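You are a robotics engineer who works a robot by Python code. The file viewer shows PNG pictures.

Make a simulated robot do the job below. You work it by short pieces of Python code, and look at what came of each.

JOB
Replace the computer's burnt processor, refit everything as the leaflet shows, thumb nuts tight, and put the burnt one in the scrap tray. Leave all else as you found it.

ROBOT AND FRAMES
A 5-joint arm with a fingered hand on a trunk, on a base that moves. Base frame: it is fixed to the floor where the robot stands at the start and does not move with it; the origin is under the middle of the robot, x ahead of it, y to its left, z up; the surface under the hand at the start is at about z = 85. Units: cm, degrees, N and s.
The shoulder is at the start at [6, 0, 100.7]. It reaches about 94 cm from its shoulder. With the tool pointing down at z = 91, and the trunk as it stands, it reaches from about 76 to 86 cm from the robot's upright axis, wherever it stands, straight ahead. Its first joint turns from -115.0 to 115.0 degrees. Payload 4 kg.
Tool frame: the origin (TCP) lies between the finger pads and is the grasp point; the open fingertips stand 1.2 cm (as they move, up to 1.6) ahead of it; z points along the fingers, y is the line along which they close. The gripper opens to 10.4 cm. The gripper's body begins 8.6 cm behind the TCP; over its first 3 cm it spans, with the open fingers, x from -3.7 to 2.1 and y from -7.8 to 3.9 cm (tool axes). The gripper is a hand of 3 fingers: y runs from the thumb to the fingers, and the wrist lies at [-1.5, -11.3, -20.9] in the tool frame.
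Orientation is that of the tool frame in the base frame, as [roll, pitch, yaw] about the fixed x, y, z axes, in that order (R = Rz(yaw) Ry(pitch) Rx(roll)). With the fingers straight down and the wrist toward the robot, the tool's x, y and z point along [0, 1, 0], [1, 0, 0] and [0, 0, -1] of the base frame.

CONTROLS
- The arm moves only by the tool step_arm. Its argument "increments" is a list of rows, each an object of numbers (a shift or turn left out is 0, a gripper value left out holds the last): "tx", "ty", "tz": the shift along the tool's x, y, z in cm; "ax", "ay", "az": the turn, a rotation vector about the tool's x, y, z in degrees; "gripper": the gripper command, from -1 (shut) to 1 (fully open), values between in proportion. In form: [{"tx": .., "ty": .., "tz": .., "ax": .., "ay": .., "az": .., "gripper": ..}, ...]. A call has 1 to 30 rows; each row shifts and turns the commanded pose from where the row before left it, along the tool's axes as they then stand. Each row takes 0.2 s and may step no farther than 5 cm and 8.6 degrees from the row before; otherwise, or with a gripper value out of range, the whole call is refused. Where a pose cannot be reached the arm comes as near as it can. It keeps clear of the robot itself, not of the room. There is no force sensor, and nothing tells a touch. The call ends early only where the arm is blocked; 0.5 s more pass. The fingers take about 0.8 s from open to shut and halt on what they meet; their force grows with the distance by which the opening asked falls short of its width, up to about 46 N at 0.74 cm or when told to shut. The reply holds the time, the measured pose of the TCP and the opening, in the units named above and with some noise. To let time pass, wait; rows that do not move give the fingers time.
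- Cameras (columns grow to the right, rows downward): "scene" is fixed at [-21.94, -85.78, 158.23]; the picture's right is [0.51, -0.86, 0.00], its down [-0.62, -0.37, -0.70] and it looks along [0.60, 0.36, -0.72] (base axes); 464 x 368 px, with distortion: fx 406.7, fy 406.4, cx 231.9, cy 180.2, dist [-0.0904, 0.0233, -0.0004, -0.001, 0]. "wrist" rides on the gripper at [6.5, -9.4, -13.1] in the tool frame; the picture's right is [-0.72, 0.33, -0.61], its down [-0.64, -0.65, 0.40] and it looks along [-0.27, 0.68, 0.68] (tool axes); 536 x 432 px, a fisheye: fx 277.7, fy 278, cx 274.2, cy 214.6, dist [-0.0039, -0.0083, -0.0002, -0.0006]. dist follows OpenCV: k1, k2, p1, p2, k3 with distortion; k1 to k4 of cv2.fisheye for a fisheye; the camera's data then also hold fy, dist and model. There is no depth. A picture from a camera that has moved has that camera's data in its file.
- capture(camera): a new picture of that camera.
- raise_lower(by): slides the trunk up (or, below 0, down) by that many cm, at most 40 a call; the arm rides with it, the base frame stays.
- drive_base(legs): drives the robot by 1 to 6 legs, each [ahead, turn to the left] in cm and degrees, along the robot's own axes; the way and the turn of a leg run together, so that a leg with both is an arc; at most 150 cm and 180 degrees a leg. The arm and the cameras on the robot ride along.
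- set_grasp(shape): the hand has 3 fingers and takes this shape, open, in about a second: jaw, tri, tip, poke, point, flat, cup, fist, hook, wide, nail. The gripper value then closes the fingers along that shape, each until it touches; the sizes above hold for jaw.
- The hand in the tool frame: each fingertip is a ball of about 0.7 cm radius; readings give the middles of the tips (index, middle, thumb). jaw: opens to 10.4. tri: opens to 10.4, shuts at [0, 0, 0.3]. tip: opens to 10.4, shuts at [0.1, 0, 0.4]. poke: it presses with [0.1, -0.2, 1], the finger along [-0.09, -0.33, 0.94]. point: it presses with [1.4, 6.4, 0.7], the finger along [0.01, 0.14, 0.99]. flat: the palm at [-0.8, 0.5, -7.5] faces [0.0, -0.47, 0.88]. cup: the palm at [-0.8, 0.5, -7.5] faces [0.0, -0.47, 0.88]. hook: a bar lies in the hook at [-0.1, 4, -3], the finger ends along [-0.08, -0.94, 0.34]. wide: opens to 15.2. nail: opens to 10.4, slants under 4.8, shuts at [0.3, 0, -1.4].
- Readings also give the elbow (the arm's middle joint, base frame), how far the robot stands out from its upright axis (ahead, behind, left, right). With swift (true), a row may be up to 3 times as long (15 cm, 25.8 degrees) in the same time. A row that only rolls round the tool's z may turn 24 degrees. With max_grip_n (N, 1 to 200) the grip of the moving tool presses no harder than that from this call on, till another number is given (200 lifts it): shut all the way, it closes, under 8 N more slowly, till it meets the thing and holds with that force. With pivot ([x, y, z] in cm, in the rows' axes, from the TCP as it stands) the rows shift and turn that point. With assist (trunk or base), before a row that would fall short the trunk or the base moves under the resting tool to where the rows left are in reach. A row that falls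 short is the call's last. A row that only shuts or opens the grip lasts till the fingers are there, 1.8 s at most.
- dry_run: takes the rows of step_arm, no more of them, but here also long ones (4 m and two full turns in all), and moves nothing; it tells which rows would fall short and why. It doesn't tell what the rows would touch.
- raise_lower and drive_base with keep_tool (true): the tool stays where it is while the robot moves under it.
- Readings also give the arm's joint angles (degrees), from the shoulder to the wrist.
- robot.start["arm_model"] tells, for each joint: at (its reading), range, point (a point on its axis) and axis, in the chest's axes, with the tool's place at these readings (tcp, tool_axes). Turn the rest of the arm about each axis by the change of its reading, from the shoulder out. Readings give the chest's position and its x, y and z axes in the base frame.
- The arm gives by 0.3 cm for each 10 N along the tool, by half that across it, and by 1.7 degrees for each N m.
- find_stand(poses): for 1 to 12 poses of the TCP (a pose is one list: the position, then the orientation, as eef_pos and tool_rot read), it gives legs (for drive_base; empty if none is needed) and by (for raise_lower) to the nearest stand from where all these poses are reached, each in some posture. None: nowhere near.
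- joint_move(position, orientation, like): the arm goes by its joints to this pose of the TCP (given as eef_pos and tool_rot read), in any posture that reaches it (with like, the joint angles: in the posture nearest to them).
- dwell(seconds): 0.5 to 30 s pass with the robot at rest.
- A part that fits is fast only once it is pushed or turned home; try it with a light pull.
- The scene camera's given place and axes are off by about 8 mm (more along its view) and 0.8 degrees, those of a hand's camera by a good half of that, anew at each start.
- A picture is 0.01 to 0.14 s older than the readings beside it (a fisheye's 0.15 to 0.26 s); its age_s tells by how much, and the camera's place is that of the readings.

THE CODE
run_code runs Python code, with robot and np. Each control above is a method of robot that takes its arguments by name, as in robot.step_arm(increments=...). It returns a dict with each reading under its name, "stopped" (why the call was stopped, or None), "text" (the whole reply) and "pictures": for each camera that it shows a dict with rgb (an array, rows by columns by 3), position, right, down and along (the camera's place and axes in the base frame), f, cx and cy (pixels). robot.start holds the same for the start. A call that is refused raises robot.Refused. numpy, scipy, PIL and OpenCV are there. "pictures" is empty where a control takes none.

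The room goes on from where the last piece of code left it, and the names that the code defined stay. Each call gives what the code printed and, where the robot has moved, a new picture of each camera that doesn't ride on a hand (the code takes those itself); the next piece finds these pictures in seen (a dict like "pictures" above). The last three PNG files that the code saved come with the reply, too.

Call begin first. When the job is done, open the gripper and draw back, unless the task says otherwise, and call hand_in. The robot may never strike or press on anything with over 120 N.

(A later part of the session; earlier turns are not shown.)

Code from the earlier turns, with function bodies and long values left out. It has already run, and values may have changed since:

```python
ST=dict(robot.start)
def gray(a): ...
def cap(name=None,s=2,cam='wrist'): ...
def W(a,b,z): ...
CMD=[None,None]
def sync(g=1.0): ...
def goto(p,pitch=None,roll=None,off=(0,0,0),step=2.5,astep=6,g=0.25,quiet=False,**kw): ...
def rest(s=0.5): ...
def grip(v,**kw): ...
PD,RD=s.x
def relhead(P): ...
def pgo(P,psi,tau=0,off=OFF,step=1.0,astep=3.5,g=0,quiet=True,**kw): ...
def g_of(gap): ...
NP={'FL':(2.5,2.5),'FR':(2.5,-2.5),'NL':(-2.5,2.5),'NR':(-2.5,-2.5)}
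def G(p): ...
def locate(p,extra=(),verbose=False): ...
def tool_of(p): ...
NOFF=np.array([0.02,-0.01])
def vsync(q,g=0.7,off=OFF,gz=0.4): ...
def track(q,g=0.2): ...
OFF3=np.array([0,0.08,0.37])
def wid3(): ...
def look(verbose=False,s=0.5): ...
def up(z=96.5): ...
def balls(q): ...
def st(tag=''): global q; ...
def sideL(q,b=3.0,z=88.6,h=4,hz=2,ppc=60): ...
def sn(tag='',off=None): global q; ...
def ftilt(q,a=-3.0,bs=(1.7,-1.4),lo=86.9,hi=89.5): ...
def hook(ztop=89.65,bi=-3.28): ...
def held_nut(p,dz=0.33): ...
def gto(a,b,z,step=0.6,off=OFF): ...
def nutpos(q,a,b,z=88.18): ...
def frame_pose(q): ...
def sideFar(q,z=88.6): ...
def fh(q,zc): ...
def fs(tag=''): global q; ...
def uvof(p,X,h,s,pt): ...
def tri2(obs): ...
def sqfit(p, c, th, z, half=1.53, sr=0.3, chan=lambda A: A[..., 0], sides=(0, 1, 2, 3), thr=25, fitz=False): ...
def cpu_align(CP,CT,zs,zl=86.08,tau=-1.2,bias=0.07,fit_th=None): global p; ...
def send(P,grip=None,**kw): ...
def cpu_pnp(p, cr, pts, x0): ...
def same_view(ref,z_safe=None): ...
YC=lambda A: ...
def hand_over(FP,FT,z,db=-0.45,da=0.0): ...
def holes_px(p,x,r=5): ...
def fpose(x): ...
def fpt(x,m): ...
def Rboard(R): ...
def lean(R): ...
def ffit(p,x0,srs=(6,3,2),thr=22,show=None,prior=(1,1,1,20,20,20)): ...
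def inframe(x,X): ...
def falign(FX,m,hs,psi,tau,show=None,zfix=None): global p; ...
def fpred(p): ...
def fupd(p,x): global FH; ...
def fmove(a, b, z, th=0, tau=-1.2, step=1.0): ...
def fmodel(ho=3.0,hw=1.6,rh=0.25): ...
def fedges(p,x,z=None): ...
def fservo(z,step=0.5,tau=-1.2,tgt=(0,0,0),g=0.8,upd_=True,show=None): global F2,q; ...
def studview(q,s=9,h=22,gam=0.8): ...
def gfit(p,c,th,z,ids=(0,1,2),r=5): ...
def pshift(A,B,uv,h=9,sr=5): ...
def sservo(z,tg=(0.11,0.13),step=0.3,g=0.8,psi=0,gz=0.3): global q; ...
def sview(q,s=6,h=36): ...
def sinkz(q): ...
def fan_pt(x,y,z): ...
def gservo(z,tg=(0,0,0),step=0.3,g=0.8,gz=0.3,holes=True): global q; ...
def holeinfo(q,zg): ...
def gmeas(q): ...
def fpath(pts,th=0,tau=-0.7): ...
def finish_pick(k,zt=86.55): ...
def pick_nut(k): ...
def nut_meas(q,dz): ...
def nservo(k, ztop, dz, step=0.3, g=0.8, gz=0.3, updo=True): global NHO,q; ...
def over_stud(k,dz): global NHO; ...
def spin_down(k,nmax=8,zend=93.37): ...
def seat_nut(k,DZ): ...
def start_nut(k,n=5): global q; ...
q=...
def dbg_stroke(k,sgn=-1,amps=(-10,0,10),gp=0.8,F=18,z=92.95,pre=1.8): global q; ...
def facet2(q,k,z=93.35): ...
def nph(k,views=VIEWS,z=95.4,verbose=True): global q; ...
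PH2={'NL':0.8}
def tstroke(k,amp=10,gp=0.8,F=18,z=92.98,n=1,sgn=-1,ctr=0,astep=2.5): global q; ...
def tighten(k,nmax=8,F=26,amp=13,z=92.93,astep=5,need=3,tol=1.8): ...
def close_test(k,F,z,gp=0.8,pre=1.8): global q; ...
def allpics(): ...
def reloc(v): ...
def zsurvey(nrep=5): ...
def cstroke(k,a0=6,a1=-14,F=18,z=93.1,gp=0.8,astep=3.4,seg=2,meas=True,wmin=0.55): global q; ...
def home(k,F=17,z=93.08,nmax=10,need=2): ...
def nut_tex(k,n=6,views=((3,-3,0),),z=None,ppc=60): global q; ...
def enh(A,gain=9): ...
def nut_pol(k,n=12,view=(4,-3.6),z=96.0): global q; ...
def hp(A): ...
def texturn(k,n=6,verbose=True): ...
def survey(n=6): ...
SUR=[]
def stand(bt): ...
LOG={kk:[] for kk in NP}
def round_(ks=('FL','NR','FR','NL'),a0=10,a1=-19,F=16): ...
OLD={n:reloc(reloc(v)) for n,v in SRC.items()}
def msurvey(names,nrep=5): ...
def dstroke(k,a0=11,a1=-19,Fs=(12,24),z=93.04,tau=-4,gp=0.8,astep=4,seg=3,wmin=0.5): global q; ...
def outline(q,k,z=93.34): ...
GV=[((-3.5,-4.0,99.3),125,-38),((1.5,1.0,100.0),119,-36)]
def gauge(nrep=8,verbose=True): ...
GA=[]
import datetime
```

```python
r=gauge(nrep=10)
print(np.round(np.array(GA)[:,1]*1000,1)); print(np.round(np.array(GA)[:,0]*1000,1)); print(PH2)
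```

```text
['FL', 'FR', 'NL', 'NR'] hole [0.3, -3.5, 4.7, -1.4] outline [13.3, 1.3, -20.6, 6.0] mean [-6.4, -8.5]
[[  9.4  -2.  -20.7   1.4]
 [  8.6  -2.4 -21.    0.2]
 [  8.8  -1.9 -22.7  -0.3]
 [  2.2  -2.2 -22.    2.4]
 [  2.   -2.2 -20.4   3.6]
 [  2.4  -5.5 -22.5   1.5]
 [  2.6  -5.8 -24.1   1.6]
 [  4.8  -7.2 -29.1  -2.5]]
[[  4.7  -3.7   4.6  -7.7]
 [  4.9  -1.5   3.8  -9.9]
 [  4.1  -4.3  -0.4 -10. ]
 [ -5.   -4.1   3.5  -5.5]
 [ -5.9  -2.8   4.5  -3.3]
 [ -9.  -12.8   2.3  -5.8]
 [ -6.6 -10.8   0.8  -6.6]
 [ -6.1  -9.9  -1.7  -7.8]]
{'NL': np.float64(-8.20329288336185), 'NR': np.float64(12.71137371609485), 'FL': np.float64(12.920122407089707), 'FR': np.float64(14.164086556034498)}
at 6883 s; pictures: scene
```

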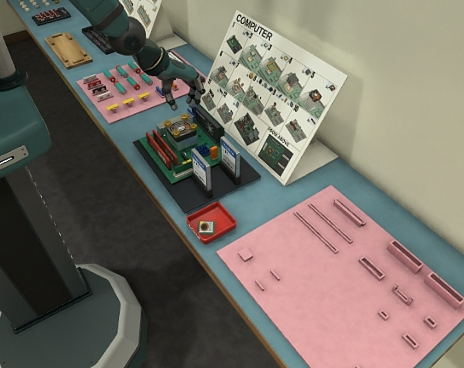

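```python
for i in range(5):
    dstroke('FR',Fs=(12,22),wmin=0.5)
```

```text
FR (12, 22) stroke -30.0 [(0.62, -0.03), (0.62, -0.03), (0.65, -0.08), (0.74, -0.08), (0.91, 0.08)] | ph 13.3 turned 0.9 corr [-0.035 -0.09  -0.004]
FR (12, 22) stroke -30.0 [(1.06, 0.04), (0.8, 0.0), (0.92, -0.17), (0.76, -0.29), (0.83, -0.25)] | ph 2.3 turned 11.0 corr [ 0.045 -0.148  0.023]
FR (12, 22) stroke 0 [(0.69, 0.05), (0.43, 0.02)] | ph 7.5 turned 24.8 corr [-0.039  0.045  0.091]
FR (12, 22) stroke -30.0 [(0.8, 0.13), (0.8, 0.13), (0.74, -0.09), (0.69, -0.2), (0.85, 0.23)] | ph 7.4 turned 0.1 corr [-0.053  0.001  0.022]
FR (12, 22) stroke 0 [(0.35, 0.14), (0.39, 0.14)] | ph 11.2 turned -3.7 corr [-0.009 -0.038  0.159]
at 6967 s; pictures: scene
```

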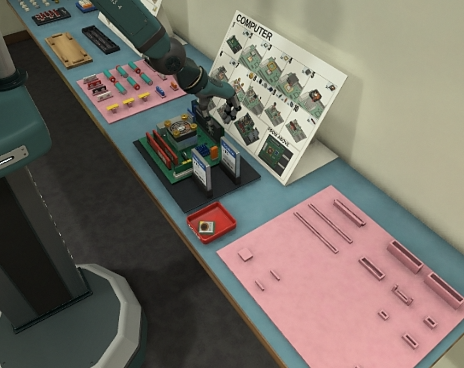

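```python
for i in range(7):
    dstroke('FR',Fs=(12,20),wmin=0.25)
```

```text
FR (12, 20) stroke -30.0 [(1.2, 0.1), (0.88, -0.01), (0.85, -0.03), (0.85, -0.21), (0.88, -0.21)] | ph 5.9 turned 5.3 corr [0.014 0.12  0.075]
FR (12, 20) stroke -30.0 [(1.17, 0.06), (0.77, 0.08), (0.8, -0.15), (0.78, -0.19), (0.68, -0.29)] | ph 6.7 turned -0.9 corr [-0.009  0.122  0.047]
FR (12, 20) stroke -30.0 [(0.8, 0.12), (0.69, 0.01), (0.62, -0.12), (0.74, -0.13), (0.72, -0.13)] | ph -6.0 turned 12.7 corr [0.017 0.028 0.059]
FR (12, 20) stroke -30.0 [(0.48, 0.07), (0.66, -0.05), (0.65, 0.03), (0.69, -0.04), (0.9, -0.1)] | ph 8.3 turned 15.8 corr [0.022 0.125 0.073]
FR (12, 20) stroke -30.0 [(0.56, 0.14), (0.54, 0.14), (0.45, 0.01), (0.65, -0.03), (1.02, -0.12)] | ph -9.7 turned 18.0 corr [-0.047  0.041  0.062]
FR (12, 20) stroke -30.0 [(0.38, -0.05), (0.67, 0.0), (1.1, 0.05), (0.67, 0.16), (0.98, -0.04)] | ph -9.4 turned -0.3 corr [ 0.021 -0.011  0.034]
FR (12, 20) stroke -30.0 [(1.2, 0.14), (1.04, 0.03), (1.04, 0.03), (0.82, -0.05), (0.95, -0.22)] | ph -10.3 turned 0.9 corr [0.007 0.089 0.165]
at 7094 s; pictures: scene
```

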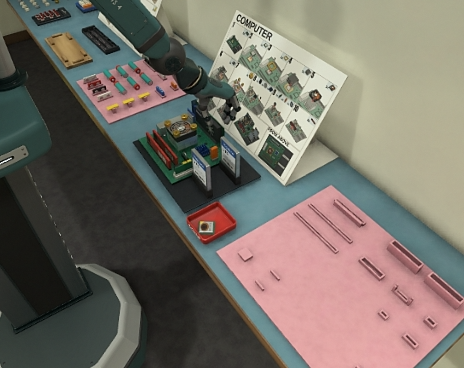

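```python
r=gauge(nrep=10)
print(np.round(np.array(GA)[:,1]*1000,1)); print(np.round(np.array(GA)[:,0]*1000,1)); print(PH2); print(LOG)
```

```text
['FL', 'FR', 'NL', 'NR'] hole [-0.6, -7.9, 6.5, 1.9] outline [9.2, 0.4, -18.4, 8.9] mean [-9.5, -8.0]
[[  9.4  -2.  -20.7   1.4]
 [  8.6  -2.4 -21.    0.2]
 [  8.8  -1.9 -22.7  -0.3]
 [  2.2  -2.2 -22.    2.4]
 [  2.   -2.2 -20.4   3.6]
 [  2.4  -5.5 -22.5   1.5]
 [  2.6  -5.8 -24.1   1.6]
 [  4.8  -7.2 -29.1  -2.5]
 [  1.2  -7.6 -26.4   0.9]]
[[  4.7  -3.7   4.6  -7.7]
 [  4.9  -1.5   3.8  -9.9]
 [  4.1  -4.3  -0.4 -10. ]
 [ -5.   -4.1   3.5  -5.5]
 [ -5.9  -2.8   4.5  -3.3]
 [ -9.  -12.8   2.3  -5.8]
 [ -6.6 -10.8   0.8  -6.6]
 [ -6.1  -9.9  -1.7  -7.8]
 [-10.  -17.3  -2.9  -7.6]]
{'NL': np.float64(-8.20329288336185), 'NR': np.float64(12.71137371609485), 'FL': np.float64(12.920122407089707), 'FR': np.float64(-10.338886902301196)}
{'FL': [1.4, 0.6, 0.6, 22.2, 6.0, 0.9, -0.0, -0.3, 7.9, 0.3, -0.3, 0.9, -0.5, -0.7, 1.2, -0.4, 0.9, 1.1, 0.6, -0.8, 1.8, -1.4], 'FR': [0.8, 1.0, -0.2, 2.8, 0.9, -0.3, 8.2, -1.3, -0.1, 0.0, 14.3, 18.0, 4.5, 1.6, 0.1, 0.9, 2.1, 0.7, -1.5, -2.6, 0.5, 0.2, 0.4, -0.2, 12.5, 0.7, 0.9, 11.0, 24.8, 0.1, -3.7, 5.3, -0.9, 12.7, 15.8, 18.0, -0.3, 0.9], 'NL': [1.7, 0.8, -1.1, 0.6, 1.1, 0.8, 4.5, 4.6, 0.0, 4.4, -0.6, 1.3, 10.6, 1.7, 9.2, -0.5, 0.0, -0.3, 0.7, 0.8, 3.2, -1.2, 2.6, 1.1, 0.1], 'NR': [-0.9, 1.3, 4.4, 21.2, 3.3, 0.6, 1.8, 0.1, 0.4, 24.6, -1.9, -0.2, 0.4, -3.5, 2.9, 4.6, 0.3, 0.3, 0.4, 0.6, 0.8]}
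at 7129 s; pictures: scene
```

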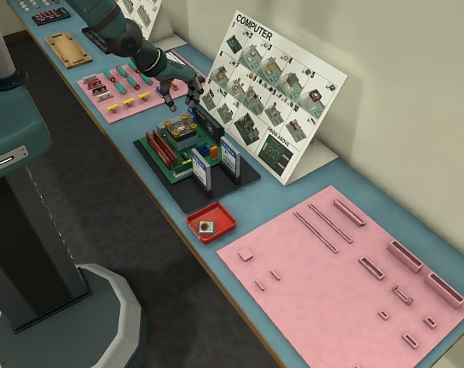

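```python
for i in range(8):
    dstroke('FR',Fs=(12,22),wmin=0.25)
```

```text
FR (12, 22) stroke -30.0 [(0.96, 0.02), (0.73, 0.22), (0.79, 0.09), (0.77, 0.04), (0.81, -0.11)] | ph -11.1 turned 0.7 corr [-0.019 -0.043  0.06 ]
FR (12, 22) stroke -30.0 [(1.12, 0.17), (0.99, 0.27), (0.85, 0.14), (0.86, -0.02), (0.79, -0.07)] | ph -11.2 turned 0.1 corr [-0.036  0.021  0.026]
FR (12, 22) stroke -30.0 [(0.55, 0.15), (0.63, -0.04), (0.77, -0.07), (0.69, -0.07), (0.79, -0.13)] | ph -6.1 turned 24.9 corr [ 0.001 -0.035  0.035]
FR (12, 22) stroke -30.0 [(0.46, 0.09), (0.47, -0.05), (0.6, -0.01), (0.68, -0.01), (0.73, -0.01)] | ph -2.2 turned -3.9 corr [ 0.038 -0.053  0.097]
FR (12, 22) stroke -30.0 [(0.58, 0.02), (0.82, 0.0), (0.61, 0.04), (0.71, -0.02), (0.79, -0.02)] | ph -1.4 turned -0.8 corr [0.044 0.124 0.036]
FR (12, 22) stroke -30.0 [(0.6, 0.09), (0.6, 0.09), (0.6, 0.02), (0.56, 0.06), (0.82, -0.03)] | ph -0.5 turned -0.9 corr [-0.072 -0.043  0.089]
FR (12, 22) stroke -30.0 [(1.02, 0.13), (1.02, 0.12), (0.81, -0.07), (0.8, -0.24), (0.8, -0.24)] | ph -1.5 turned 1.0 corr [ 0.008 -0.146  0.023]
FR (12, 22) stroke -30.0 [(0.64, 0.11), (0.6, 0.11), (0.54, -0.03), (0.75, -0.06), (0.75, -0.06)] | ph 0.0 turned -1.6 corr [0.068 0.114 0.042]
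at 7276 s; pictures: scene
```

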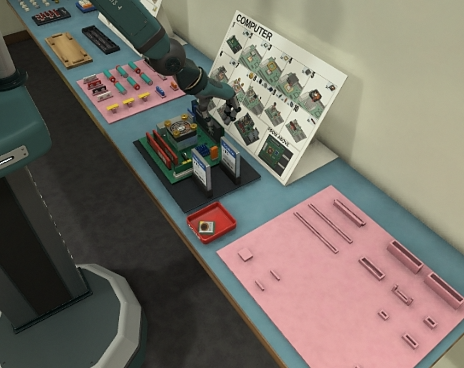

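```python
def place(k,a0=11,z=93.04,tau=-4,noff=None):
    global q
    noff=NOFF if noff is None else np.array(noff)
    X=CMD[0]+CMD[1]@OFF3
    if X[2]<95.3 and np.linalg.norm((X-W(*NP[k],0))[:2])>1: up(96.2); X=CMD[0]+CMD[1]@OFF3
    P=W(*(np.array(NP[k])+noff),z); h0=relhead(P)
    if X[2]>z+0.5:
        pgo(np.array([P[0],P[1],min(X[2],97)]),h0+a0,tau,off=OFF3,astep=5.5,step=1.5); pgo(P+[0,0,1.3],h0+a0,tau,off=OFF3,step=0.8); q=look(); vsync(q,0.8,OFF3); track(q,0.2)
    for it in range(5):
        P=W(*(np.array(NP[k])+noff),z); pgo(P,h0+a0,tau,off=OFF3,step=0.5,astep=5.5); q=look(); a,R=tool_of(q); e=a+R@OFF3-P
        if np.linalg.norm(e[:2])<0.09 and abs(e[2])<0.08: break
        vsync(q,0.6,OFF3,0.5)
    return P,h0,R.T@e
from PIL import Image
ims=[]
for z in (93.04,92.92):
    P,h0,e=place('FR',z=z); print('z',z,'err tool',e)
    for j in range(3):
        grip(g_of(1.8),max_grip_n=8); grip(g_of(0.8),max_grip_n=8); l=[wid3()]
        for t in range(2): rest(0.5); l.append(wid3())
        print(l,np.round(np.array(ST['fingertips']),2).tolist())
        if j==0:
            p=cap(); ims.append(p['rgb'])
        grip(g_of(2.65))
Image.fromarray(np.hstack(ims)).resize((ims[0].shape[1]*3,int(ims[0].shape[0]*1.5))).save('g.png')
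```

```text
z 93.04 err tool [-0.026 -0.027 -0.013]
[1.25, 1.2, 1.2] [[0.84, 1.31, 0.38], [-0.82, 1.41, 0.38], [0.13, -1.24, 0.18]]
[1.23, 1.23, 1.23] [[0.91, 1.29, 0.28], [-0.83, 1.34, 0.28], [0.08, -1.31, 0.23]]
[0.62, 0.63, 0.65] [[0.83, 1.1, 0.33], [-0.92, 0.92, 0.36], [0.01, -1.04, 0.17]]
z 92.92 err tool [-0.04   0.014 -0.067]
[0.44, 0.44, 0.4] [[0.76, 0.89, 0.31], [-0.9, 1.0, 0.3], [0.08, -0.85, 0.22]]
[0.64, 0.8, 0.9] [[0.95, 1.18, 0.34], [-1.0, 1.08, 0.41], [-0.03, -1.17, 0.26]]
[1.12, 0.52, 0.47] [[0.88, 0.96, 0.3], [-0.83, 0.99, 0.25], [0.11, -0.89, 0.27]]
at 7313 s; pictures: scene, g.png
```

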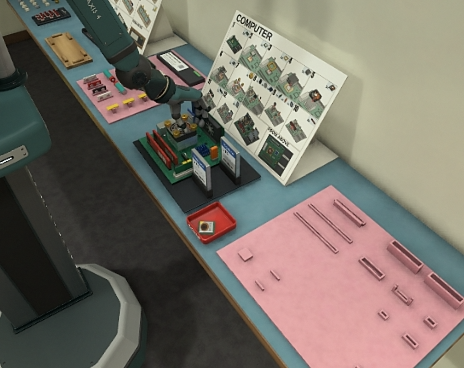

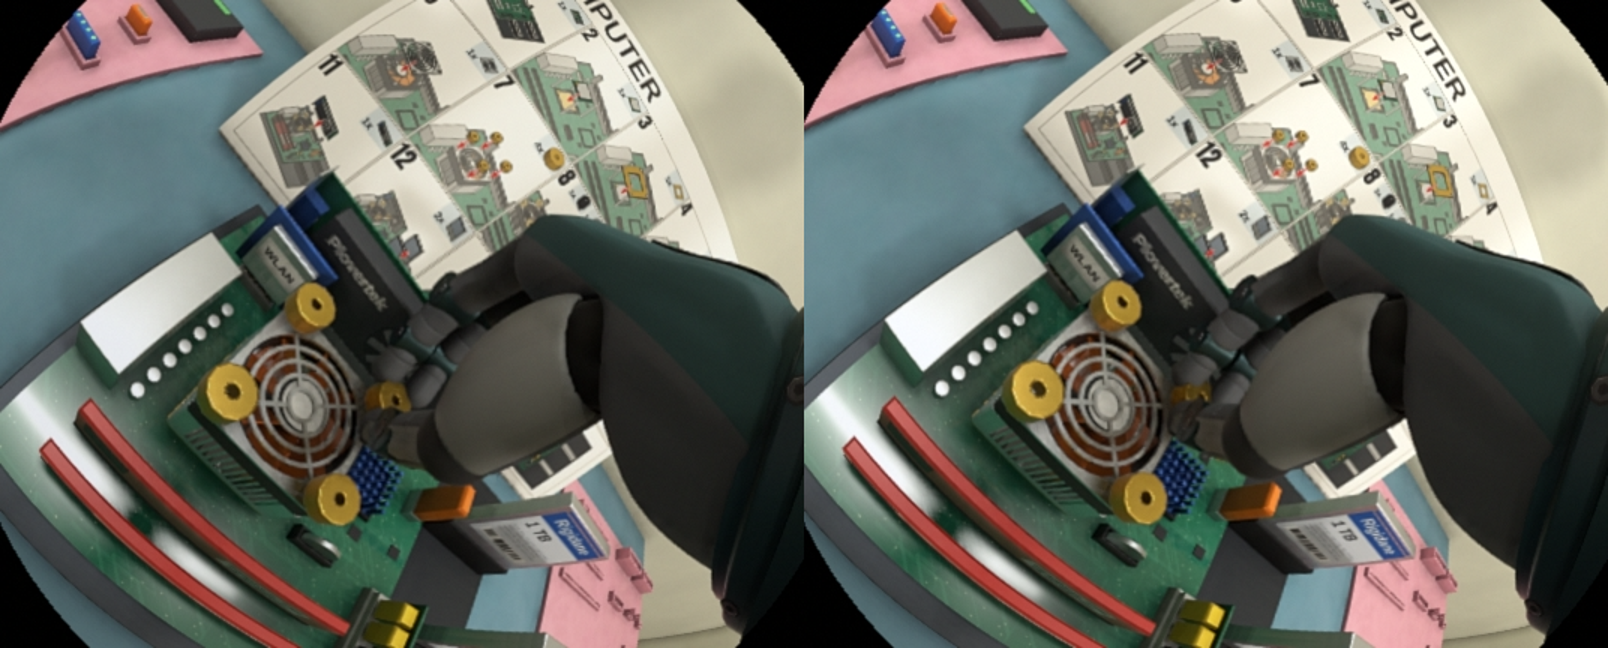

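```python
ph=nph('FR'); print('before',PH2['FR']); PH2['FR']=ph
def estroke(k,a0=11,a1=-19,Fs=(8,14,22),z=93.06,tau=-4,gp=0.8,astep=4,seg=3,wgood=0.9,wmin=0.6,tries=5,meas=True):
    P,h0,e=place(k,a0,z,tau); sg=np.sign(a1-a0)
    xs=lambda: (wid3(),round(float(ST['fingertips'][2][0]),2))
    log=[]; done=0; ok=False
    for t in range(tries):
        grip(g_of(1.8),max_grip_n=Fs[0]); grip(g_of(gp),max_grip_n=Fs[0]); log.append(wid3())
        if wid3()>=wgood: ok=True; break
        grip(g_of(2.65))
    if ok:
        for F in Fs[1:]:
            grip(g_of(gp),max_grip_n=F); log.append(xs())
            if wid3()<wmin: break
        if wid3()>=wmin:
            for s in range(1,seg+1):
                pgo(P,h0+a0+(a1-a0)*s/seg,tau,off=OFF3,astep=astep); log.append(xs()); done=abs(a0-a1)*s/seg
                if wid3()<wmin-0.1: break
        grip(g_of(2.65))
    if not meas: print(k,log,done); return None,done
    ph=nph(k,verbose=False); d=(sg*(ph-PH2[k])+8)%30-8; PH2[k]=ph; LOG[k].append(round(float(d),1))
    print(k,Fs,'stroke',done*sg,log,'| ph %.1f turned %.1f'%(ph,d)); return d,done
for i in range(6): estroke('FR')
```

```text
FR ph 11.3 amp 11.3 [(11.0, 12.2), (11.3, 11.9), (11.9, 10.1)]
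before 0.026050869296803055
FR (8, 14, 22) stroke 0 [0.5, 0.41, 1.15, (0.38, 0.07)] | ph 13.0 turned -1.6
FR (8, 14, 22) stroke -30.0 [0.46, 0.9, (0.73, 0.01), (0.75, 0.01), (0.69, -0.06), (0.73, -0.06), (0.77, 0.0)] | ph -10.1 turned -7.0
FR (8, 14, 22) stroke -30.0 [0.97, (0.71, 0.03), (0.73, 0.03), (0.77, -0.02), (1.08, -0.16), (0.63, 0.25)] | ph -9.1 turned -1.0
FR (8, 14, 22) stroke -30.0 [1.06, (0.81, 0.0), (0.76, 0.0), (0.76, -0.07), (0.65, 0.31), (0.7, 0.22)] | ph -9.7 turned 0.5
FR (8, 14, 22) stroke -30.0 [0.87, 1.19, (0.93, 0.04), (0.72, -0.02), (0.95, -0.16), (0.88, 0.42), (0.18, 0.48)] | ph -9.6 turned -0.0
FR (8, 14, 22) stroke -30.0 [1.04, (0.89, 0.0), (0.84, 0.02), (0.73, -0.22), (0.59, 0.38), (0.9, 0.28)] | ph -10.6 turned 1.0
at 7445 s; pictures: scene
```

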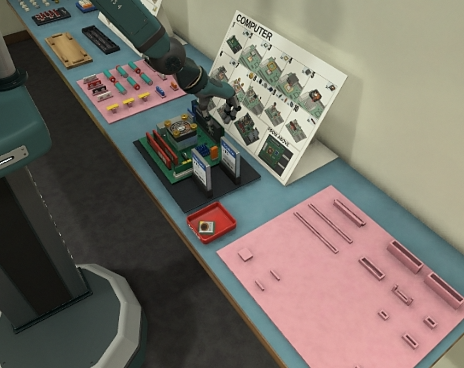

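```python
for i in range(6): estroke('FR',Fs=(5,10,16,24),z=93.17,wgood=0.8,tries=2,wmin=0.5)
```

```text
FR (5, 10, 16, 24) stroke -30.0 [0.95, (0.83, -0.02), (0.82, -0.06), (0.91, 0.03), (0.82, -0.09), (0.99, 0.16), (0.9, -0.01)] | ph -10.1 turned -0.5
FR (5, 10, 16, 24) stroke -30.0 [1.19, (1.1, 0.0), (0.76, -0.09), (0.75, -0.09), (1.03, -0.02), (0.9, -0.24), (0.88, 0.11)] | ph -10.1 turned 0.0
FR (5, 10, 16, 24) stroke -30.0 [1.3, (1.04, -0.06), (0.96, 0.07), (0.96, 0.07), (0.78, -0.21), (0.83, -0.21), (0.85, -0.22)] | ph -11.2 turned 1.1
FR (5, 10, 16, 24) stroke -30.0 [1.02, (0.95, 0.0), (0.92, 0.0), (0.9, 0.0), (1.06, -0.15), (0.96, -0.28), (0.08, 0.52)] | ph -11.5 turned 0.3
FR (5, 10, 16, 24) stroke -30.0 [0.72, 0.92, (0.81, -0.01), (0.66, -0.01), (0.66, -0.01), (0.77, -0.14), (0.81, -0.19), (0.99, -0.14)] | ph -11.6 turned 0.2
FR (5, 10, 16, 24) stroke -30.0 [1.16, (1.03, 0.05), (0.86, 0.02), (0.81, 0.02), (1.06, -0.07), (0.86, -0.27), (0.69, 0.41)] | ph -11.8 turned 0.2
at 7572 s; pictures: scene
```

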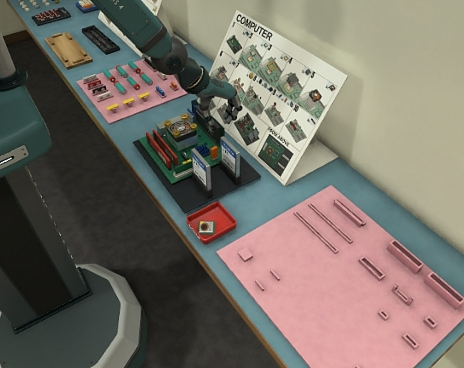

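```python
r=gauge(nrep=12)
G=np.array(GA)*1000
print(np.round(G[:,1],1)); print(np.round(G[:,0],1)); print(PH2)
```

```text
OFF by [1.234 0.448 0.41 ]
time: 7578.0
eef_pos: [40.33, -34.24, 99.71]
tool_rot: [170.9, 18.7, 76.9]
finger_gap: 2.95
shape: tri
fingertips: [[0.91, 2.07, 0.3], [-0.83, 1.97, 0.29], [0.08, -2.22, 0.28]]
joint angles: [-84.6, 28.5, 0.0, 132.8, 0.0, -30.2, -25.3]
elbow: [14.5, -19.13, 150.4]
out of reach, approached as far as the arm can: row 11 (row 11: the arm can't take that pose from this posture; short by 0.4 cm and 3.0 degrees)
joints allow a turn about the tool's z of: [0.0, 0.0]
trunk travel left (down, up): [-73.7, 25.3]
robot x, y, heading: [-0.18, -3.92, -115.0]
stands out: [28.6, 28.6, 54.8, 32.6]
chest position: [0.19, -3.72, 122.39]
chest axes: [[-0.4227, -0.9063, 0.0], [0.9063, -0.4227, -0.0002], [0.0002, -0.0001, 1.0]]
Traceback (most recent call last):
  File "code357", line 1, in <module>
    r=gauge(nrep=12)
  File "code328", line 14, in gauge
    goto(W(*pos)+EA*0.2*np.cos(i*2.4)+EB*0.2*np.sin(i*2.4)+EZ*0.1*(i%3),pi_,ro_,quiet=True,g=0,astep=4,step=1.2); v=lk(0.5)
    ~~~~^^^^^^^^^^^^^^^^^^^^^^^^^^^^^^^^^^^^^^^^^^^^^^^^^^^^^^^^^^^^^^^^^^^^^^^^^^^^^^^^^^^^^^^^^^^^^^^^^^^^^^^^
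  File "code21", line 36, in goto
    r=send(path(p,pitch,roll,off,step,astep),**kw)
  File "code182", line 9, in send
    print('OFF by',L(pose()[0])-L(CMD[0])); print(r['text']); sync(); raise Exception('off')
                                                                      ^^^^^^^^^^^^^^^^^^^^^^
Exception: off
at 7578 s; pictures: scene
```

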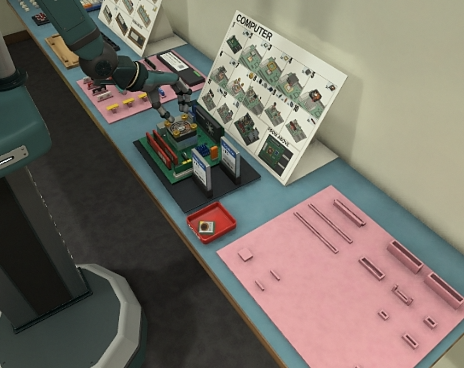

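```python
sync(); print(GV)
goto(W(0,-3,101),PD,RD,astep=3,step=1.0)
q=look(True)
r=gauge(nrep=12)
G=np.array(GA)*1000
print(np.round(G[:,1],1)); print(np.round(G[:,0],1)); print(PH2)
```

```text
[((-3.5, -4.0, 99.3), 125, -38), ((1.5, 1.0, 100.0), 119, -36)]
at [ -0.024  -3.197 101.09 ] err [-0.024 -0.197  0.09 ] rerr [-0.106 -0.094 -0.036] q [-83.5  27.8 122.2  -7.1  -0.2] gap 2.95
corr [ 0.016 -0.113  0.063 -0.038] n 24
['FL', 'FR', 'NL', 'NR'] hole [-0.3, -2.3, 2.9, -0.3] outline [10.0, 2.5, -19.4, 6.9] mean [-9.6, -8.7]
[[  9.4  -2.  -20.7   1.4]
 [  8.6  -2.4 -21.    0.2]
 [  8.8  -1.9 -22.7  -0.3]
 [  2.2  -2.2 -22.    2.4]
 [  2.   -2.2 -20.4   3.6]
 [  2.4  -5.5 -22.5   1.5]
 [  2.6  -5.8 -24.1   1.6]
 [  4.8  -7.2 -29.1  -2.5]
 [  1.2  -7.6 -26.4   0.9]
 [  1.3  -6.2 -28.   -1.8]]
[[  4.7  -3.7   4.6  -7.7]
 [  4.9  -1.5   3.8  -9.9]
 [  4.1  -4.3  -0.4 -10. ]
 [ -5.   -4.1   3.5  -5.5]
 [ -5.9  -2.8   4.5  -3.3]
 [ -9.  -12.8   2.3  -5.8]
 [ -6.6 -10.8   0.8  -6.6]
 [ -6.1  -9.9  -1.7  -7.8]
 [-10.  -17.3  -2.9  -7.6]
 [ -9.9 -11.9  -6.6  -9.9]]
{'NL': np.float64(-8.20329288336185), 'NR': np.float64(12.71137371609485), 'FL': np.float64(12.920122407089707), 'FR': np.float64(-11.775184843971514)}
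at 7615 s; pictures: scene
```

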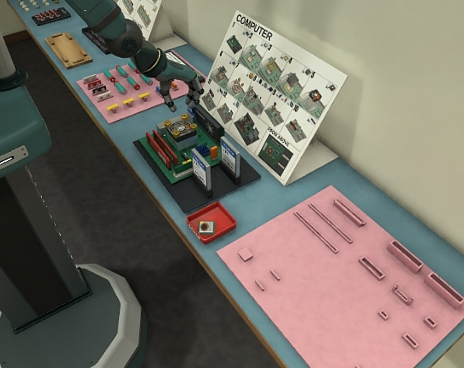

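```python
for a0,a1 in [(17,-13),(5,-20),(17,-19),(14,-16),(8,-20),(17,-19)]:
    estroke('FR',a0=a0,a1=a1,Fs=(5,10,16,22,28),z=93.1,wgood=0.8,tries=2,wmin=0.5)
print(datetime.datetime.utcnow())
```

```text
Traceback (most recent call last):
  File "code354", line 8, in place
    pgo(np.array([P[0],P[1],min(X[2],97)]),h0+a0,tau,off=OFF3,astep=5.5,step=1.5); pgo(P+[0,0,1.3],h0+a0,tau,off=OFF3,step=0.8); q=look(); vsync(q,0.8,OFF3); track(q,0.2)
                                                                                                                                   ~~~~^^
  File "code62", line 3, in look
    q=look2(s)
  File "code94", line 3, in look2
    rest(s); p=cap(); q=locate(p)
                        ~~~~~~^^^
  File "code40", line 31, in locate
    G(pb)
    ~^^^^
TypeError: 'numpy.ndarray' object is not callable
at 7618 s; pictures: scene
```

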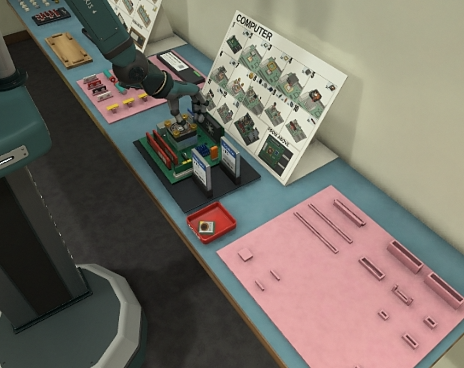

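```python
def G(p):
    if 'g' not in p: p['g']=gray(p['rgb'])
    return p['g']
for a0,a1 in [(17,-13),(5,-20),(17,-19),(14,-16),(8,-20),(17,-19)]:
    estroke('FR',a0=a0,a1=a1,Fs=(5,10,16,22,28),z=93.1,wgood=0.8,tries=2,wmin=0.5)
```

```text
FR (5, 10, 16, 22, 28) stroke -30.0 [1.27, (1.02, -0.04), (0.98, -0.04), (0.9, -0.01), (1.03, 0.06), (0.94, -0.12), (0.85, -0.15), (0.88, -0.15)] | ph -12.5 turned 0.7
FR (5, 10, 16, 22, 28) stroke -25.0 [1.32, (1.22, 0.0), (1.01, -0.09), (0.84, -0.09), (0.89, -0.06), (0.92, -0.17), (0.88, -0.03), (0.89, 0.2)] | ph -13.6 turned 1.1
FR (5, 10, 16, 22, 28) stroke -36.0 [1.06, (1.0, 0.09), (0.86, -0.01), (0.81, -0.03), (0.89, -0.03), (1.05, -0.18), (1.06, -0.18), (0.81, 0.53)] | ph -13.4 turned -0.2
FR (5, 10, 16, 22, 28) stroke -30.0 [1.13, (0.98, 0.05), (0.98, 0.03), (0.98, 0.03), (0.94, 0.03), (0.88, -0.09), (0.82, -0.16), (0.91, 0.15)] | ph 12.1 turned 4.5
FR (5, 10, 16, 22, 28) stroke 0 [0.45, 0.4] | ph 11.7 turned 0.4
FR (5, 10, 16, 22, 28) stroke -36.0 [1.34, (0.95, 0.05), (0.86, 0.12), (0.87, 0.12), (0.87, -0.03), (0.89, -0.23), (0.81, -0.32), (0.91, -0.08)] | ph 12.1 turned -0.4
at 7735 s; pictures: scene
```

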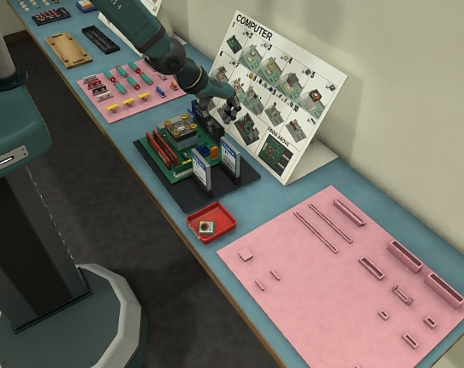

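```python
for a0,a1 in [(14,-16),(11,-19),(14,-16),(11,-19),(14,-16)]:
    estroke('FR',a0=a0,a1=a1,Fs=(5,10,16,22,28,35),z=93.1,wgood=0.8,tries=2,wmin=0.5)
```

```text
FR (5, 10, 16, 22, 28, 35) stroke 0 [0.71, 0.71] | ph 11.8 turned 0.2
FR (5, 10, 16, 22, 28, 35) stroke -30.0 [0.98, (1.02, -0.01), (1.02, -0.01), (1.02, -0.01), (1.02, -0.01), (1.02, -0.01), (0.99, -0.01), (1.06, -0.01), (1.1, -0.01)] | ph 11.9 turned -0.1
FR (5, 10, 16, 22, 28, 35) stroke -30.0 [1.13, (0.94, -0.04), (0.89, -0.04), (0.88, -0.04), (0.85, -0.04), (0.82, -0.04), (0.94, -0.19), (0.88, -0.22), (0.94, -0.21)] | ph 11.6 turned 0.3
FR (5, 10, 16, 22, 28, 35) stroke -30.0 [0.81, (0.69, 0.05), (0.74, 0.05), (0.64, 0.05), (0.67, 0.05), (0.67, 0.05), (0.77, -0.16), (0.77, -0.1), (0.9, -0.14)] | ph 11.4 turned 0.2
FR (5, 10, 16, 22, 28, 35) stroke -30.0 [1.3, (1.03, -0.04), (0.85, -0.04), (1.03, 0.03), (1.03, 0.03), (0.94, 0.03), (1.01, -0.07), (0.84, -0.23), (0.88, -0.28)] | ph 9.3 turned 2.1
at 7834 s; pictures: scene
```

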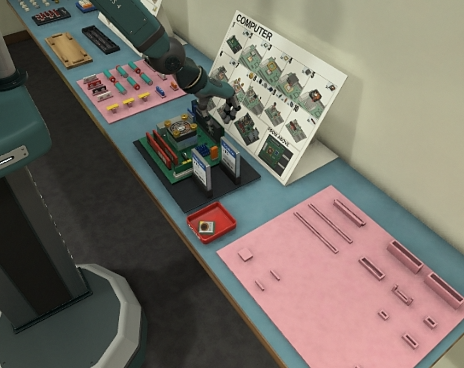

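```python
for a0,a1 in [(14,-20),(7,-18),(15,-20),(8,-18)]:
    estroke('FL',a0=a0,a1=a1,Fs=(5,10,16,23,31),z=93.1,wgood=0.8,tries=2,wmin=0.5)
```

```text
FL (5, 10, 16, 23, 31) stroke -34.0 [1.03, (1.06, -0.07), (0.81, 0.0), (0.61, -0.05), (0.81, 0.0), (0.75, -0.06), (0.72, -0.06), (0.75, -0.06)] | ph 13.7 turned -0.8
FL (5, 10, 16, 23, 31) stroke -25.0 [1.34, (1.23, 0.04), (1.02, -0.04), (0.89, -0.04), (0.87, -0.04), (0.94, -0.11), (0.88, 0.07), (0.9, 0.07)] | ph 13.1 turned 0.6
FL (5, 10, 16, 23, 31) stroke -35.0 [1.19, (1.08, 0.03), (1.01, 0.03), (0.75, 0.0), (0.85, 0.0), (0.81, -0.18), (0.73, -0.31), (0.6, 0.29)] | ph 12.5 turned 0.7
FL (5, 10, 16, 23, 31) stroke -26.0 [1.01, (0.51, -0.09), (0.51, -0.09), (0.51, -0.09), (0.51, -0.09), (0.7, -0.09), (0.97, 0.03), (0.71, 0.09)] | ph 13.5 turned -1.1
at 7915 s; pictures: scene
```

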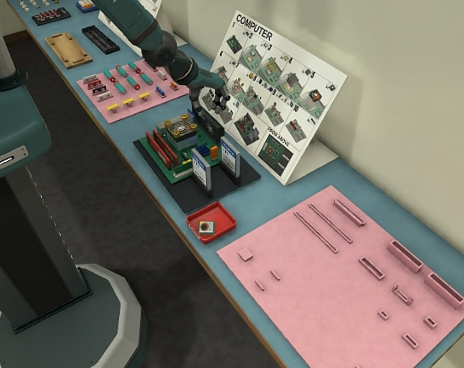

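```python
for a0,a1 in [(14,-20),(7,-18),(15,-20),(8,-18)]:
    estroke('NL',a0=a0,a1=a1,Fs=(5,10,16,23,31),z=93.1,wgood=0.8,tries=2,wmin=0.5)
```

```text
NL (5, 10, 16, 23, 31) stroke -34.0 [1.24, (1.18, -0.02), (1.05, 0.02), (1.05, 0.06), (1.01, -0.14), (1.1, -0.01), (0.9, 0.05), (0.95, -0.09)] | ph -8.6 turned 0.4
NL (5, 10, 16, 23, 31) stroke -25.0 [1.31, (1.13, -0.03), (0.96, 0.08), (0.87, -0.11), (1.08, -0.07), (1.08, -0.07), (0.86, -0.03), (0.77, -0.03)] | ph -8.4 turned -0.2
NL (5, 10, 16, 23, 31) stroke -35.0 [1.31, (1.09, -0.01), (0.85, -0.07), (0.8, -0.07), (0.96, -0.01), (0.68, 0.19), (0.81, 0.12), (0.06, 0.06)] | ph -8.6 turned 0.3
NL (5, 10, 16, 23, 31) stroke -26.0 [1.29, (1.08, -0.01), (0.99, 0.05), (1.17, 0.05), (1.17, 0.05), (0.92, -0.01), (0.97, 0.0), (0.94, 0.0)] | ph -8.3 turned -0.3
at 7993 s; pictures: scene
```

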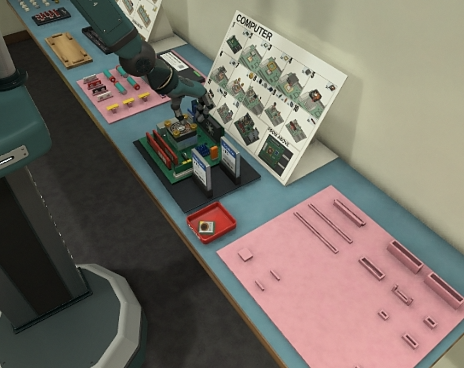

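```python
for a0,a1 in [(14,-20),(7,-18),(15,-20),(8,-18)]:
    estroke('NR',a0=a0,a1=a1,Fs=(5,10,16,23,31),z=93.1,wgood=0.8,tries=2,wmin=0.5)
```

```text
NR (5, 10, 16, 23, 31) stroke -34.0 [0.71, 1.34, (1.19, -0.04), (0.77, 0.13), (0.61, 0.05), (0.67, 0.09), (0.75, -0.1), (0.68, -0.25), (0.7, -0.25)] | ph 13.5 turned -0.8
NR (5, 10, 16, 23, 31) stroke -25.0 [1.23, (1.04, -0.04), (0.94, 0.06), (0.98, 0.06), (0.92, 0.1), (0.94, -0.06), (0.97, -0.06), (0.86, -0.22)] | ph 12.4 turned 1.1
NR (5, 10, 16, 23, 31) stroke -35.0 [1.33, (1.24, 0.01), (1.05, 0.01), (0.93, 0.1), (0.95, 0.1), (0.92, -0.07), (0.88, -0.24), (0.81, -0.24)] | ph 12.9 turned -0.6
NR (5, 10, 16, 23, 31) stroke -26.0 [1.32, (1.14, -0.05), (1.12, -0.05), (0.97, -0.04), (0.9, 0.1), (0.9, -0.13), (0.85, -0.24), (0.98, -0.18)] | ph 12.4 turned 0.5
at 8073 s; pictures: scene
```

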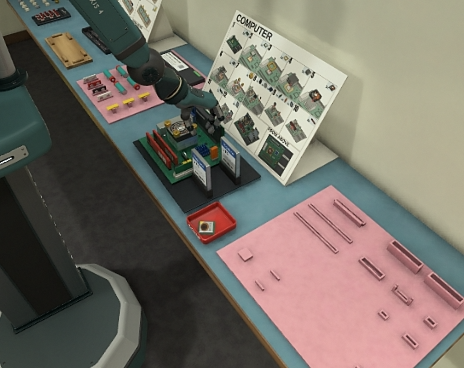

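```python
for a0,a1 in [(14,-20),(7,-18),(15,-20),(8,-18),(14,-20),(15,-20)]:
    estroke('FR',a0=a0,a1=a1,Fs=(5,10,16,23,31),z=93.1,wgood=0.8,tries=2,wmin=0.5)
```

```text
FR (5, 10, 16, 23, 31) stroke 0 [0.74, 0.65] | ph 9.8 turned -0.5
FR (5, 10, 16, 23, 31) stroke -25.0 [1.12, (1.03, 0.07), (0.9, -0.04), (0.94, -0.01), (0.94, -0.01), (0.96, -0.1), (1.17, -0.09), (0.9, -0.08)] | ph 9.4 turned 0.4
FR (5, 10, 16, 23, 31) stroke -35.0 [1.01, (0.59, 0.04), (0.56, 0.04), (0.74, 0.01), (0.53, 0.08), (0.73, -0.16), (0.71, -0.01), (0.77, 0.15)] | ph 9.0 turned 0.4
FR (5, 10, 16, 23, 31) stroke -26.0 [1.15, (0.98, 0.01), (0.91, 0.04), (0.91, 0.04), (0.85, -0.03), (0.94, -0.11), (0.83, -0.11), (0.89, -0.2)] | ph 7.2 turned 1.8
FR (5, 10, 16, 23, 31) stroke -34.0 [0.94, (0.79, -0.01), (0.73, 0.01), (0.71, 0.01), (0.76, -0.02), (0.85, -0.09), (0.85, -0.09), (0.67, -0.05)] | ph 6.8 turned 0.4
FR (5, 10, 16, 23, 31) stroke -35.0 [0.89, (0.76, 0.1), (0.65, 0.11), (0.73, -0.06), (0.78, 0.11), (0.83, -0.11), (0.64, -0.2), (0.89, 0.04)] | ph 6.1 turned 0.6
at 8192 s; pictures: scene
```

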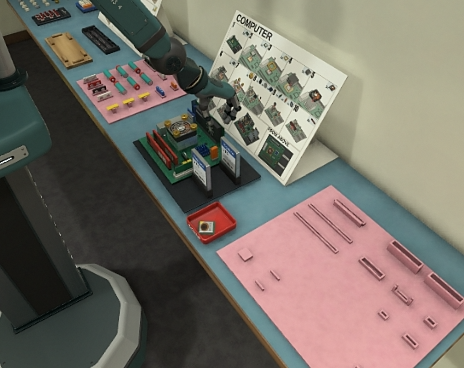

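```python
for i in range(8):
    estroke('FR',a0=12,a1=-21,Fs=(5,12,23),z=93.02,wgood=0.75,tries=2,wmin=0.5,astep=5.5)
```

```text
FR (5, 12, 23) stroke 0 [0.58, 0.63] | ph 12.5 turned -6.3
FR (5, 12, 23) stroke 0 [0.56, 0.62] | ph 12.1 turned 0.4
FR (5, 12, 23) stroke 0 [0.53, 0.98, (0.35, 0.04)] | ph 13.5 turned -1.5
FR (5, 12, 23) stroke 0 [0.51, 0.54] | ph -13.7 turned -2.7
FR (5, 12, 23) stroke 0 [0.53, 0.63] | ph -13.5 turned -0.3
FR (5, 12, 23) stroke 0 [0.68, 0.47] | ph -13.0 turned -0.5
FR (5, 12, 23) stroke 0 [0.58, 0.57] | ph -12.7 turned -0.3
FR (5, 12, 23) stroke 0 [0.62, 0.63] | ph -13.4 turned 0.7
at 8346 s; pictures: scene
```

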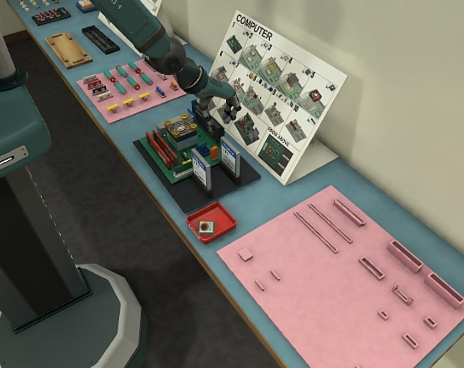

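```python
for i in range(8):
    estroke('FR',a0=12,a1=-21,Fs=(5,12,20,28),z=93.16,wgood=0.75,tries=1,wmin=0.5,astep=5.5)
```

```text
FR (5, 12, 20, 28) stroke -33.0 [1.13, (0.89, 0.02), (0.89, 0.02), (0.89, 0.02), (0.86, -0.13), (1.07, -0.03), (0.93, 0.11)] | ph -13.4 turned 0.0
FR (5, 12, 20, 28) stroke -11.0 [1.26, (1.08, 0.04), (0.67, -0.01), (0.65, 0.09), (-0.03, -0.16)] | ph -13.5 turned 0.1
FR (5, 12, 20, 28) stroke -33.0 [1.22, (0.96, -0.01), (0.93, 0.09), (1.15, 0.01), (0.88, -0.13), (0.92, 0.05), (0.09, 0.37)] | ph -13.9 turned 0.4
FR (5, 12, 20, 28) stroke -33.0 [1.31, (1.06, 0.02), (0.79, 0.04), (0.93, -0.04), (0.83, -0.23), (0.94, -0.24), (-0.08, 0.88)] | ph -14.5 turned 0.6
FR (5, 12, 20, 28) stroke -33.0 [1.06, (0.77, 0.0), (0.93, 0.05), (0.78, -0.03), (0.82, -0.11), (1.23, 0.02), (0.98, -0.04)] | ph -14.1 turned -0.4
FR (5, 12, 20, 28) stroke -33.0 [1.22, (1.01, -0.02), (0.92, -0.02), (0.92, -0.02), (1.03, -0.2), (0.83, -0.18), (0.84, -0.07)] | ph -14.2 turned 0.1
FR (5, 12, 20, 28) stroke -33.0 [1.25, (1.1, -0.09), (0.9, 0.05), (0.9, 0.05), (0.9, -0.07), (0.9, -0.07), (0.93, 0.52)] | ph -15.0 turned 0.8
FR (5, 12, 20, 28) stroke -33.0 [1.15, (1.08, -0.05), (0.69, 0.04), (0.83, 0.02), (0.84, -0.13), (0.92, -0.13), (0.85, -0.08)] | ph 14.5 turned 0.5
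at 8497 s; pictures: scene
```

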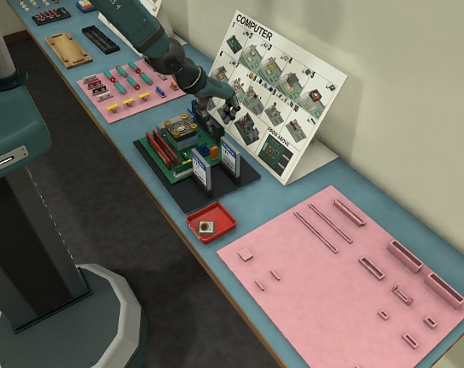

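```python
for i in range(8):
    estroke('FR',a0=9,a1=-20,Fs=(12,25),z=93.1,wgood=0.7,tries=1,wmin=0.5,astep=4)
```

```text
FR (12, 25) stroke -29.0 [1.04, (0.79, 0.03), (0.81, -0.14), (0.95, -0.19), (1.01, -0.1)] | ph 14.3 turned 0.2
FR (12, 25) stroke 0 [0.48] | ph 13.3 turned 1.0
FR (12, 25) stroke -29.0 [1.15, (0.91, -0.03), (0.77, -0.22), (0.9, -0.24), (0.65, -0.26)] | ph 13.4 turned -0.0
FR (12, 25) stroke -29.0 [0.92, (0.77, -0.02), (0.77, -0.17), (0.8, -0.17), (0.67, 0.39)] | ph 12.4 turned 0.9
FR (12, 25) stroke -29.0 [0.98, (0.85, -0.02), (0.85, 0.0), (0.85, -0.24), (0.8, -0.2)] | ph 12.1 turned 0.3
FR (12, 25) stroke -29.0 [1.01, (0.94, -0.01), (0.79, -0.17), (0.91, -0.31), (0.82, -0.21)] | ph 11.6 turned 0.5
FR (12, 25) stroke 0 [0.6] | ph 12.0 turned -0.4
FR (12, 25) stroke -29.0 [0.95, (0.73, 0.04), (0.83, -0.1), (0.83, -0.32), (0.07, -0.11)] | ph 10.9 turned 1.1
at 8631 s; pictures: scene
```

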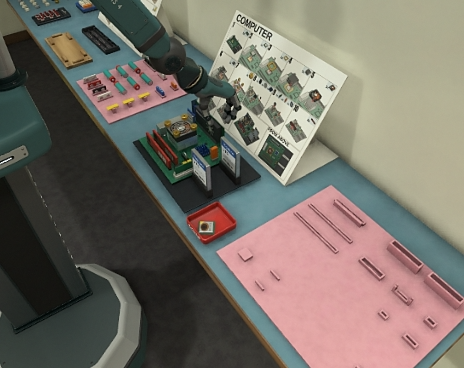

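```python
for i in range(4):
    estroke('FR',a0=12,a1=-17,Fs=(8,16,25),z=93.1,wgood=0.7,tries=2,wmin=0.5,astep=0.5,seg=4)
```

```text
FR (8, 16, 25) stroke -21.75 [1.1, (1.06, 0.11), (0.8, 0.12), (0.83, 0.02), (0.76, 0.02), (-0.67, 1.0)] | ph 11.4 turned -0.5
FR (8, 16, 25) stroke -29.0 [1.14, (0.93, 0.04), (0.94, 0.04), (0.83, -0.13), (0.79, -0.13), (0.94, -0.11), (0.76, 0.22)] | ph 9.3 turned 2.1
FR (8, 16, 25) stroke 0 [0.72, (0.51, -0.01), (0.4, -0.01)] | ph 10.6 turned -1.3
FR (8, 16, 25) stroke -29.0 [0.85, (0.76, -0.07), (0.86, 0.01), (0.55, -0.06), (0.91, 0.03), (0.97, 0.03), (0.96, 0.09)] | ph 10.2 turned 0.4
at 8732 s; pictures: scene
```

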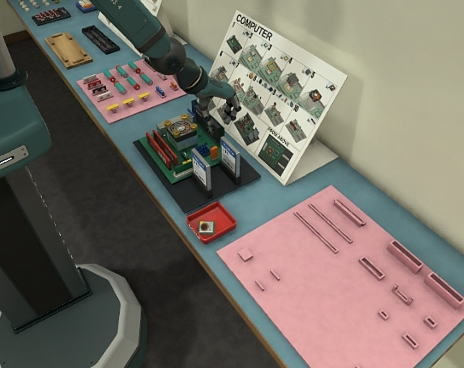

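```python
print([np.round(d,3).tolist() for d in SUR])
try:
    survey(8)
except Exception as e:
    print('exc',e); sync()
```

```text
[[0.008, 0.012, -0.001, 0.006]]
above first height {'FL': -0.004, 'FR': 0.001, 'NL': -0.002, 'NR': 0.005}
at 8770 s; pictures: scene
```

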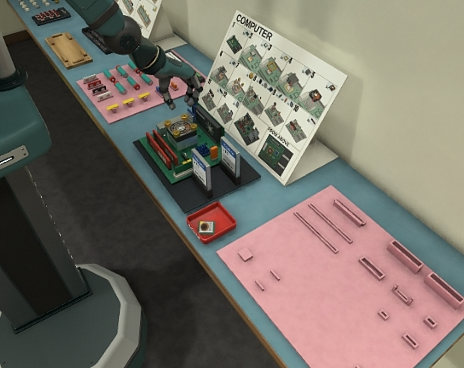

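```python
goto(W(0,-3,103),PD,RD,astep=4,step=1.2,quiet=True); rest(0.6); p=cap(); q=locate(p); print(q['corr'],q['n'])
old=OLD['u3']
Image.fromarray(np.hstack([p['rgb'],old['rgb']])).resize((536*3,int(432*1.5)),Image.LANCZOS).save('f1.png')
s0=robot.start['pictures']['scene']['rgb']; s1=robot.capture(camera='scene')['pictures']['scene']['rgb']
Image.fromarray(np.hstack([s1,s0])).resize((464*4,368*2),Image.LANCZOS).save('f2.png')
```

```text
[-0.008 -0.034  0.085 -0.007 -0.024  0.026] 25
at 8772 s; pictures: scene, f1.png, f2.png
```

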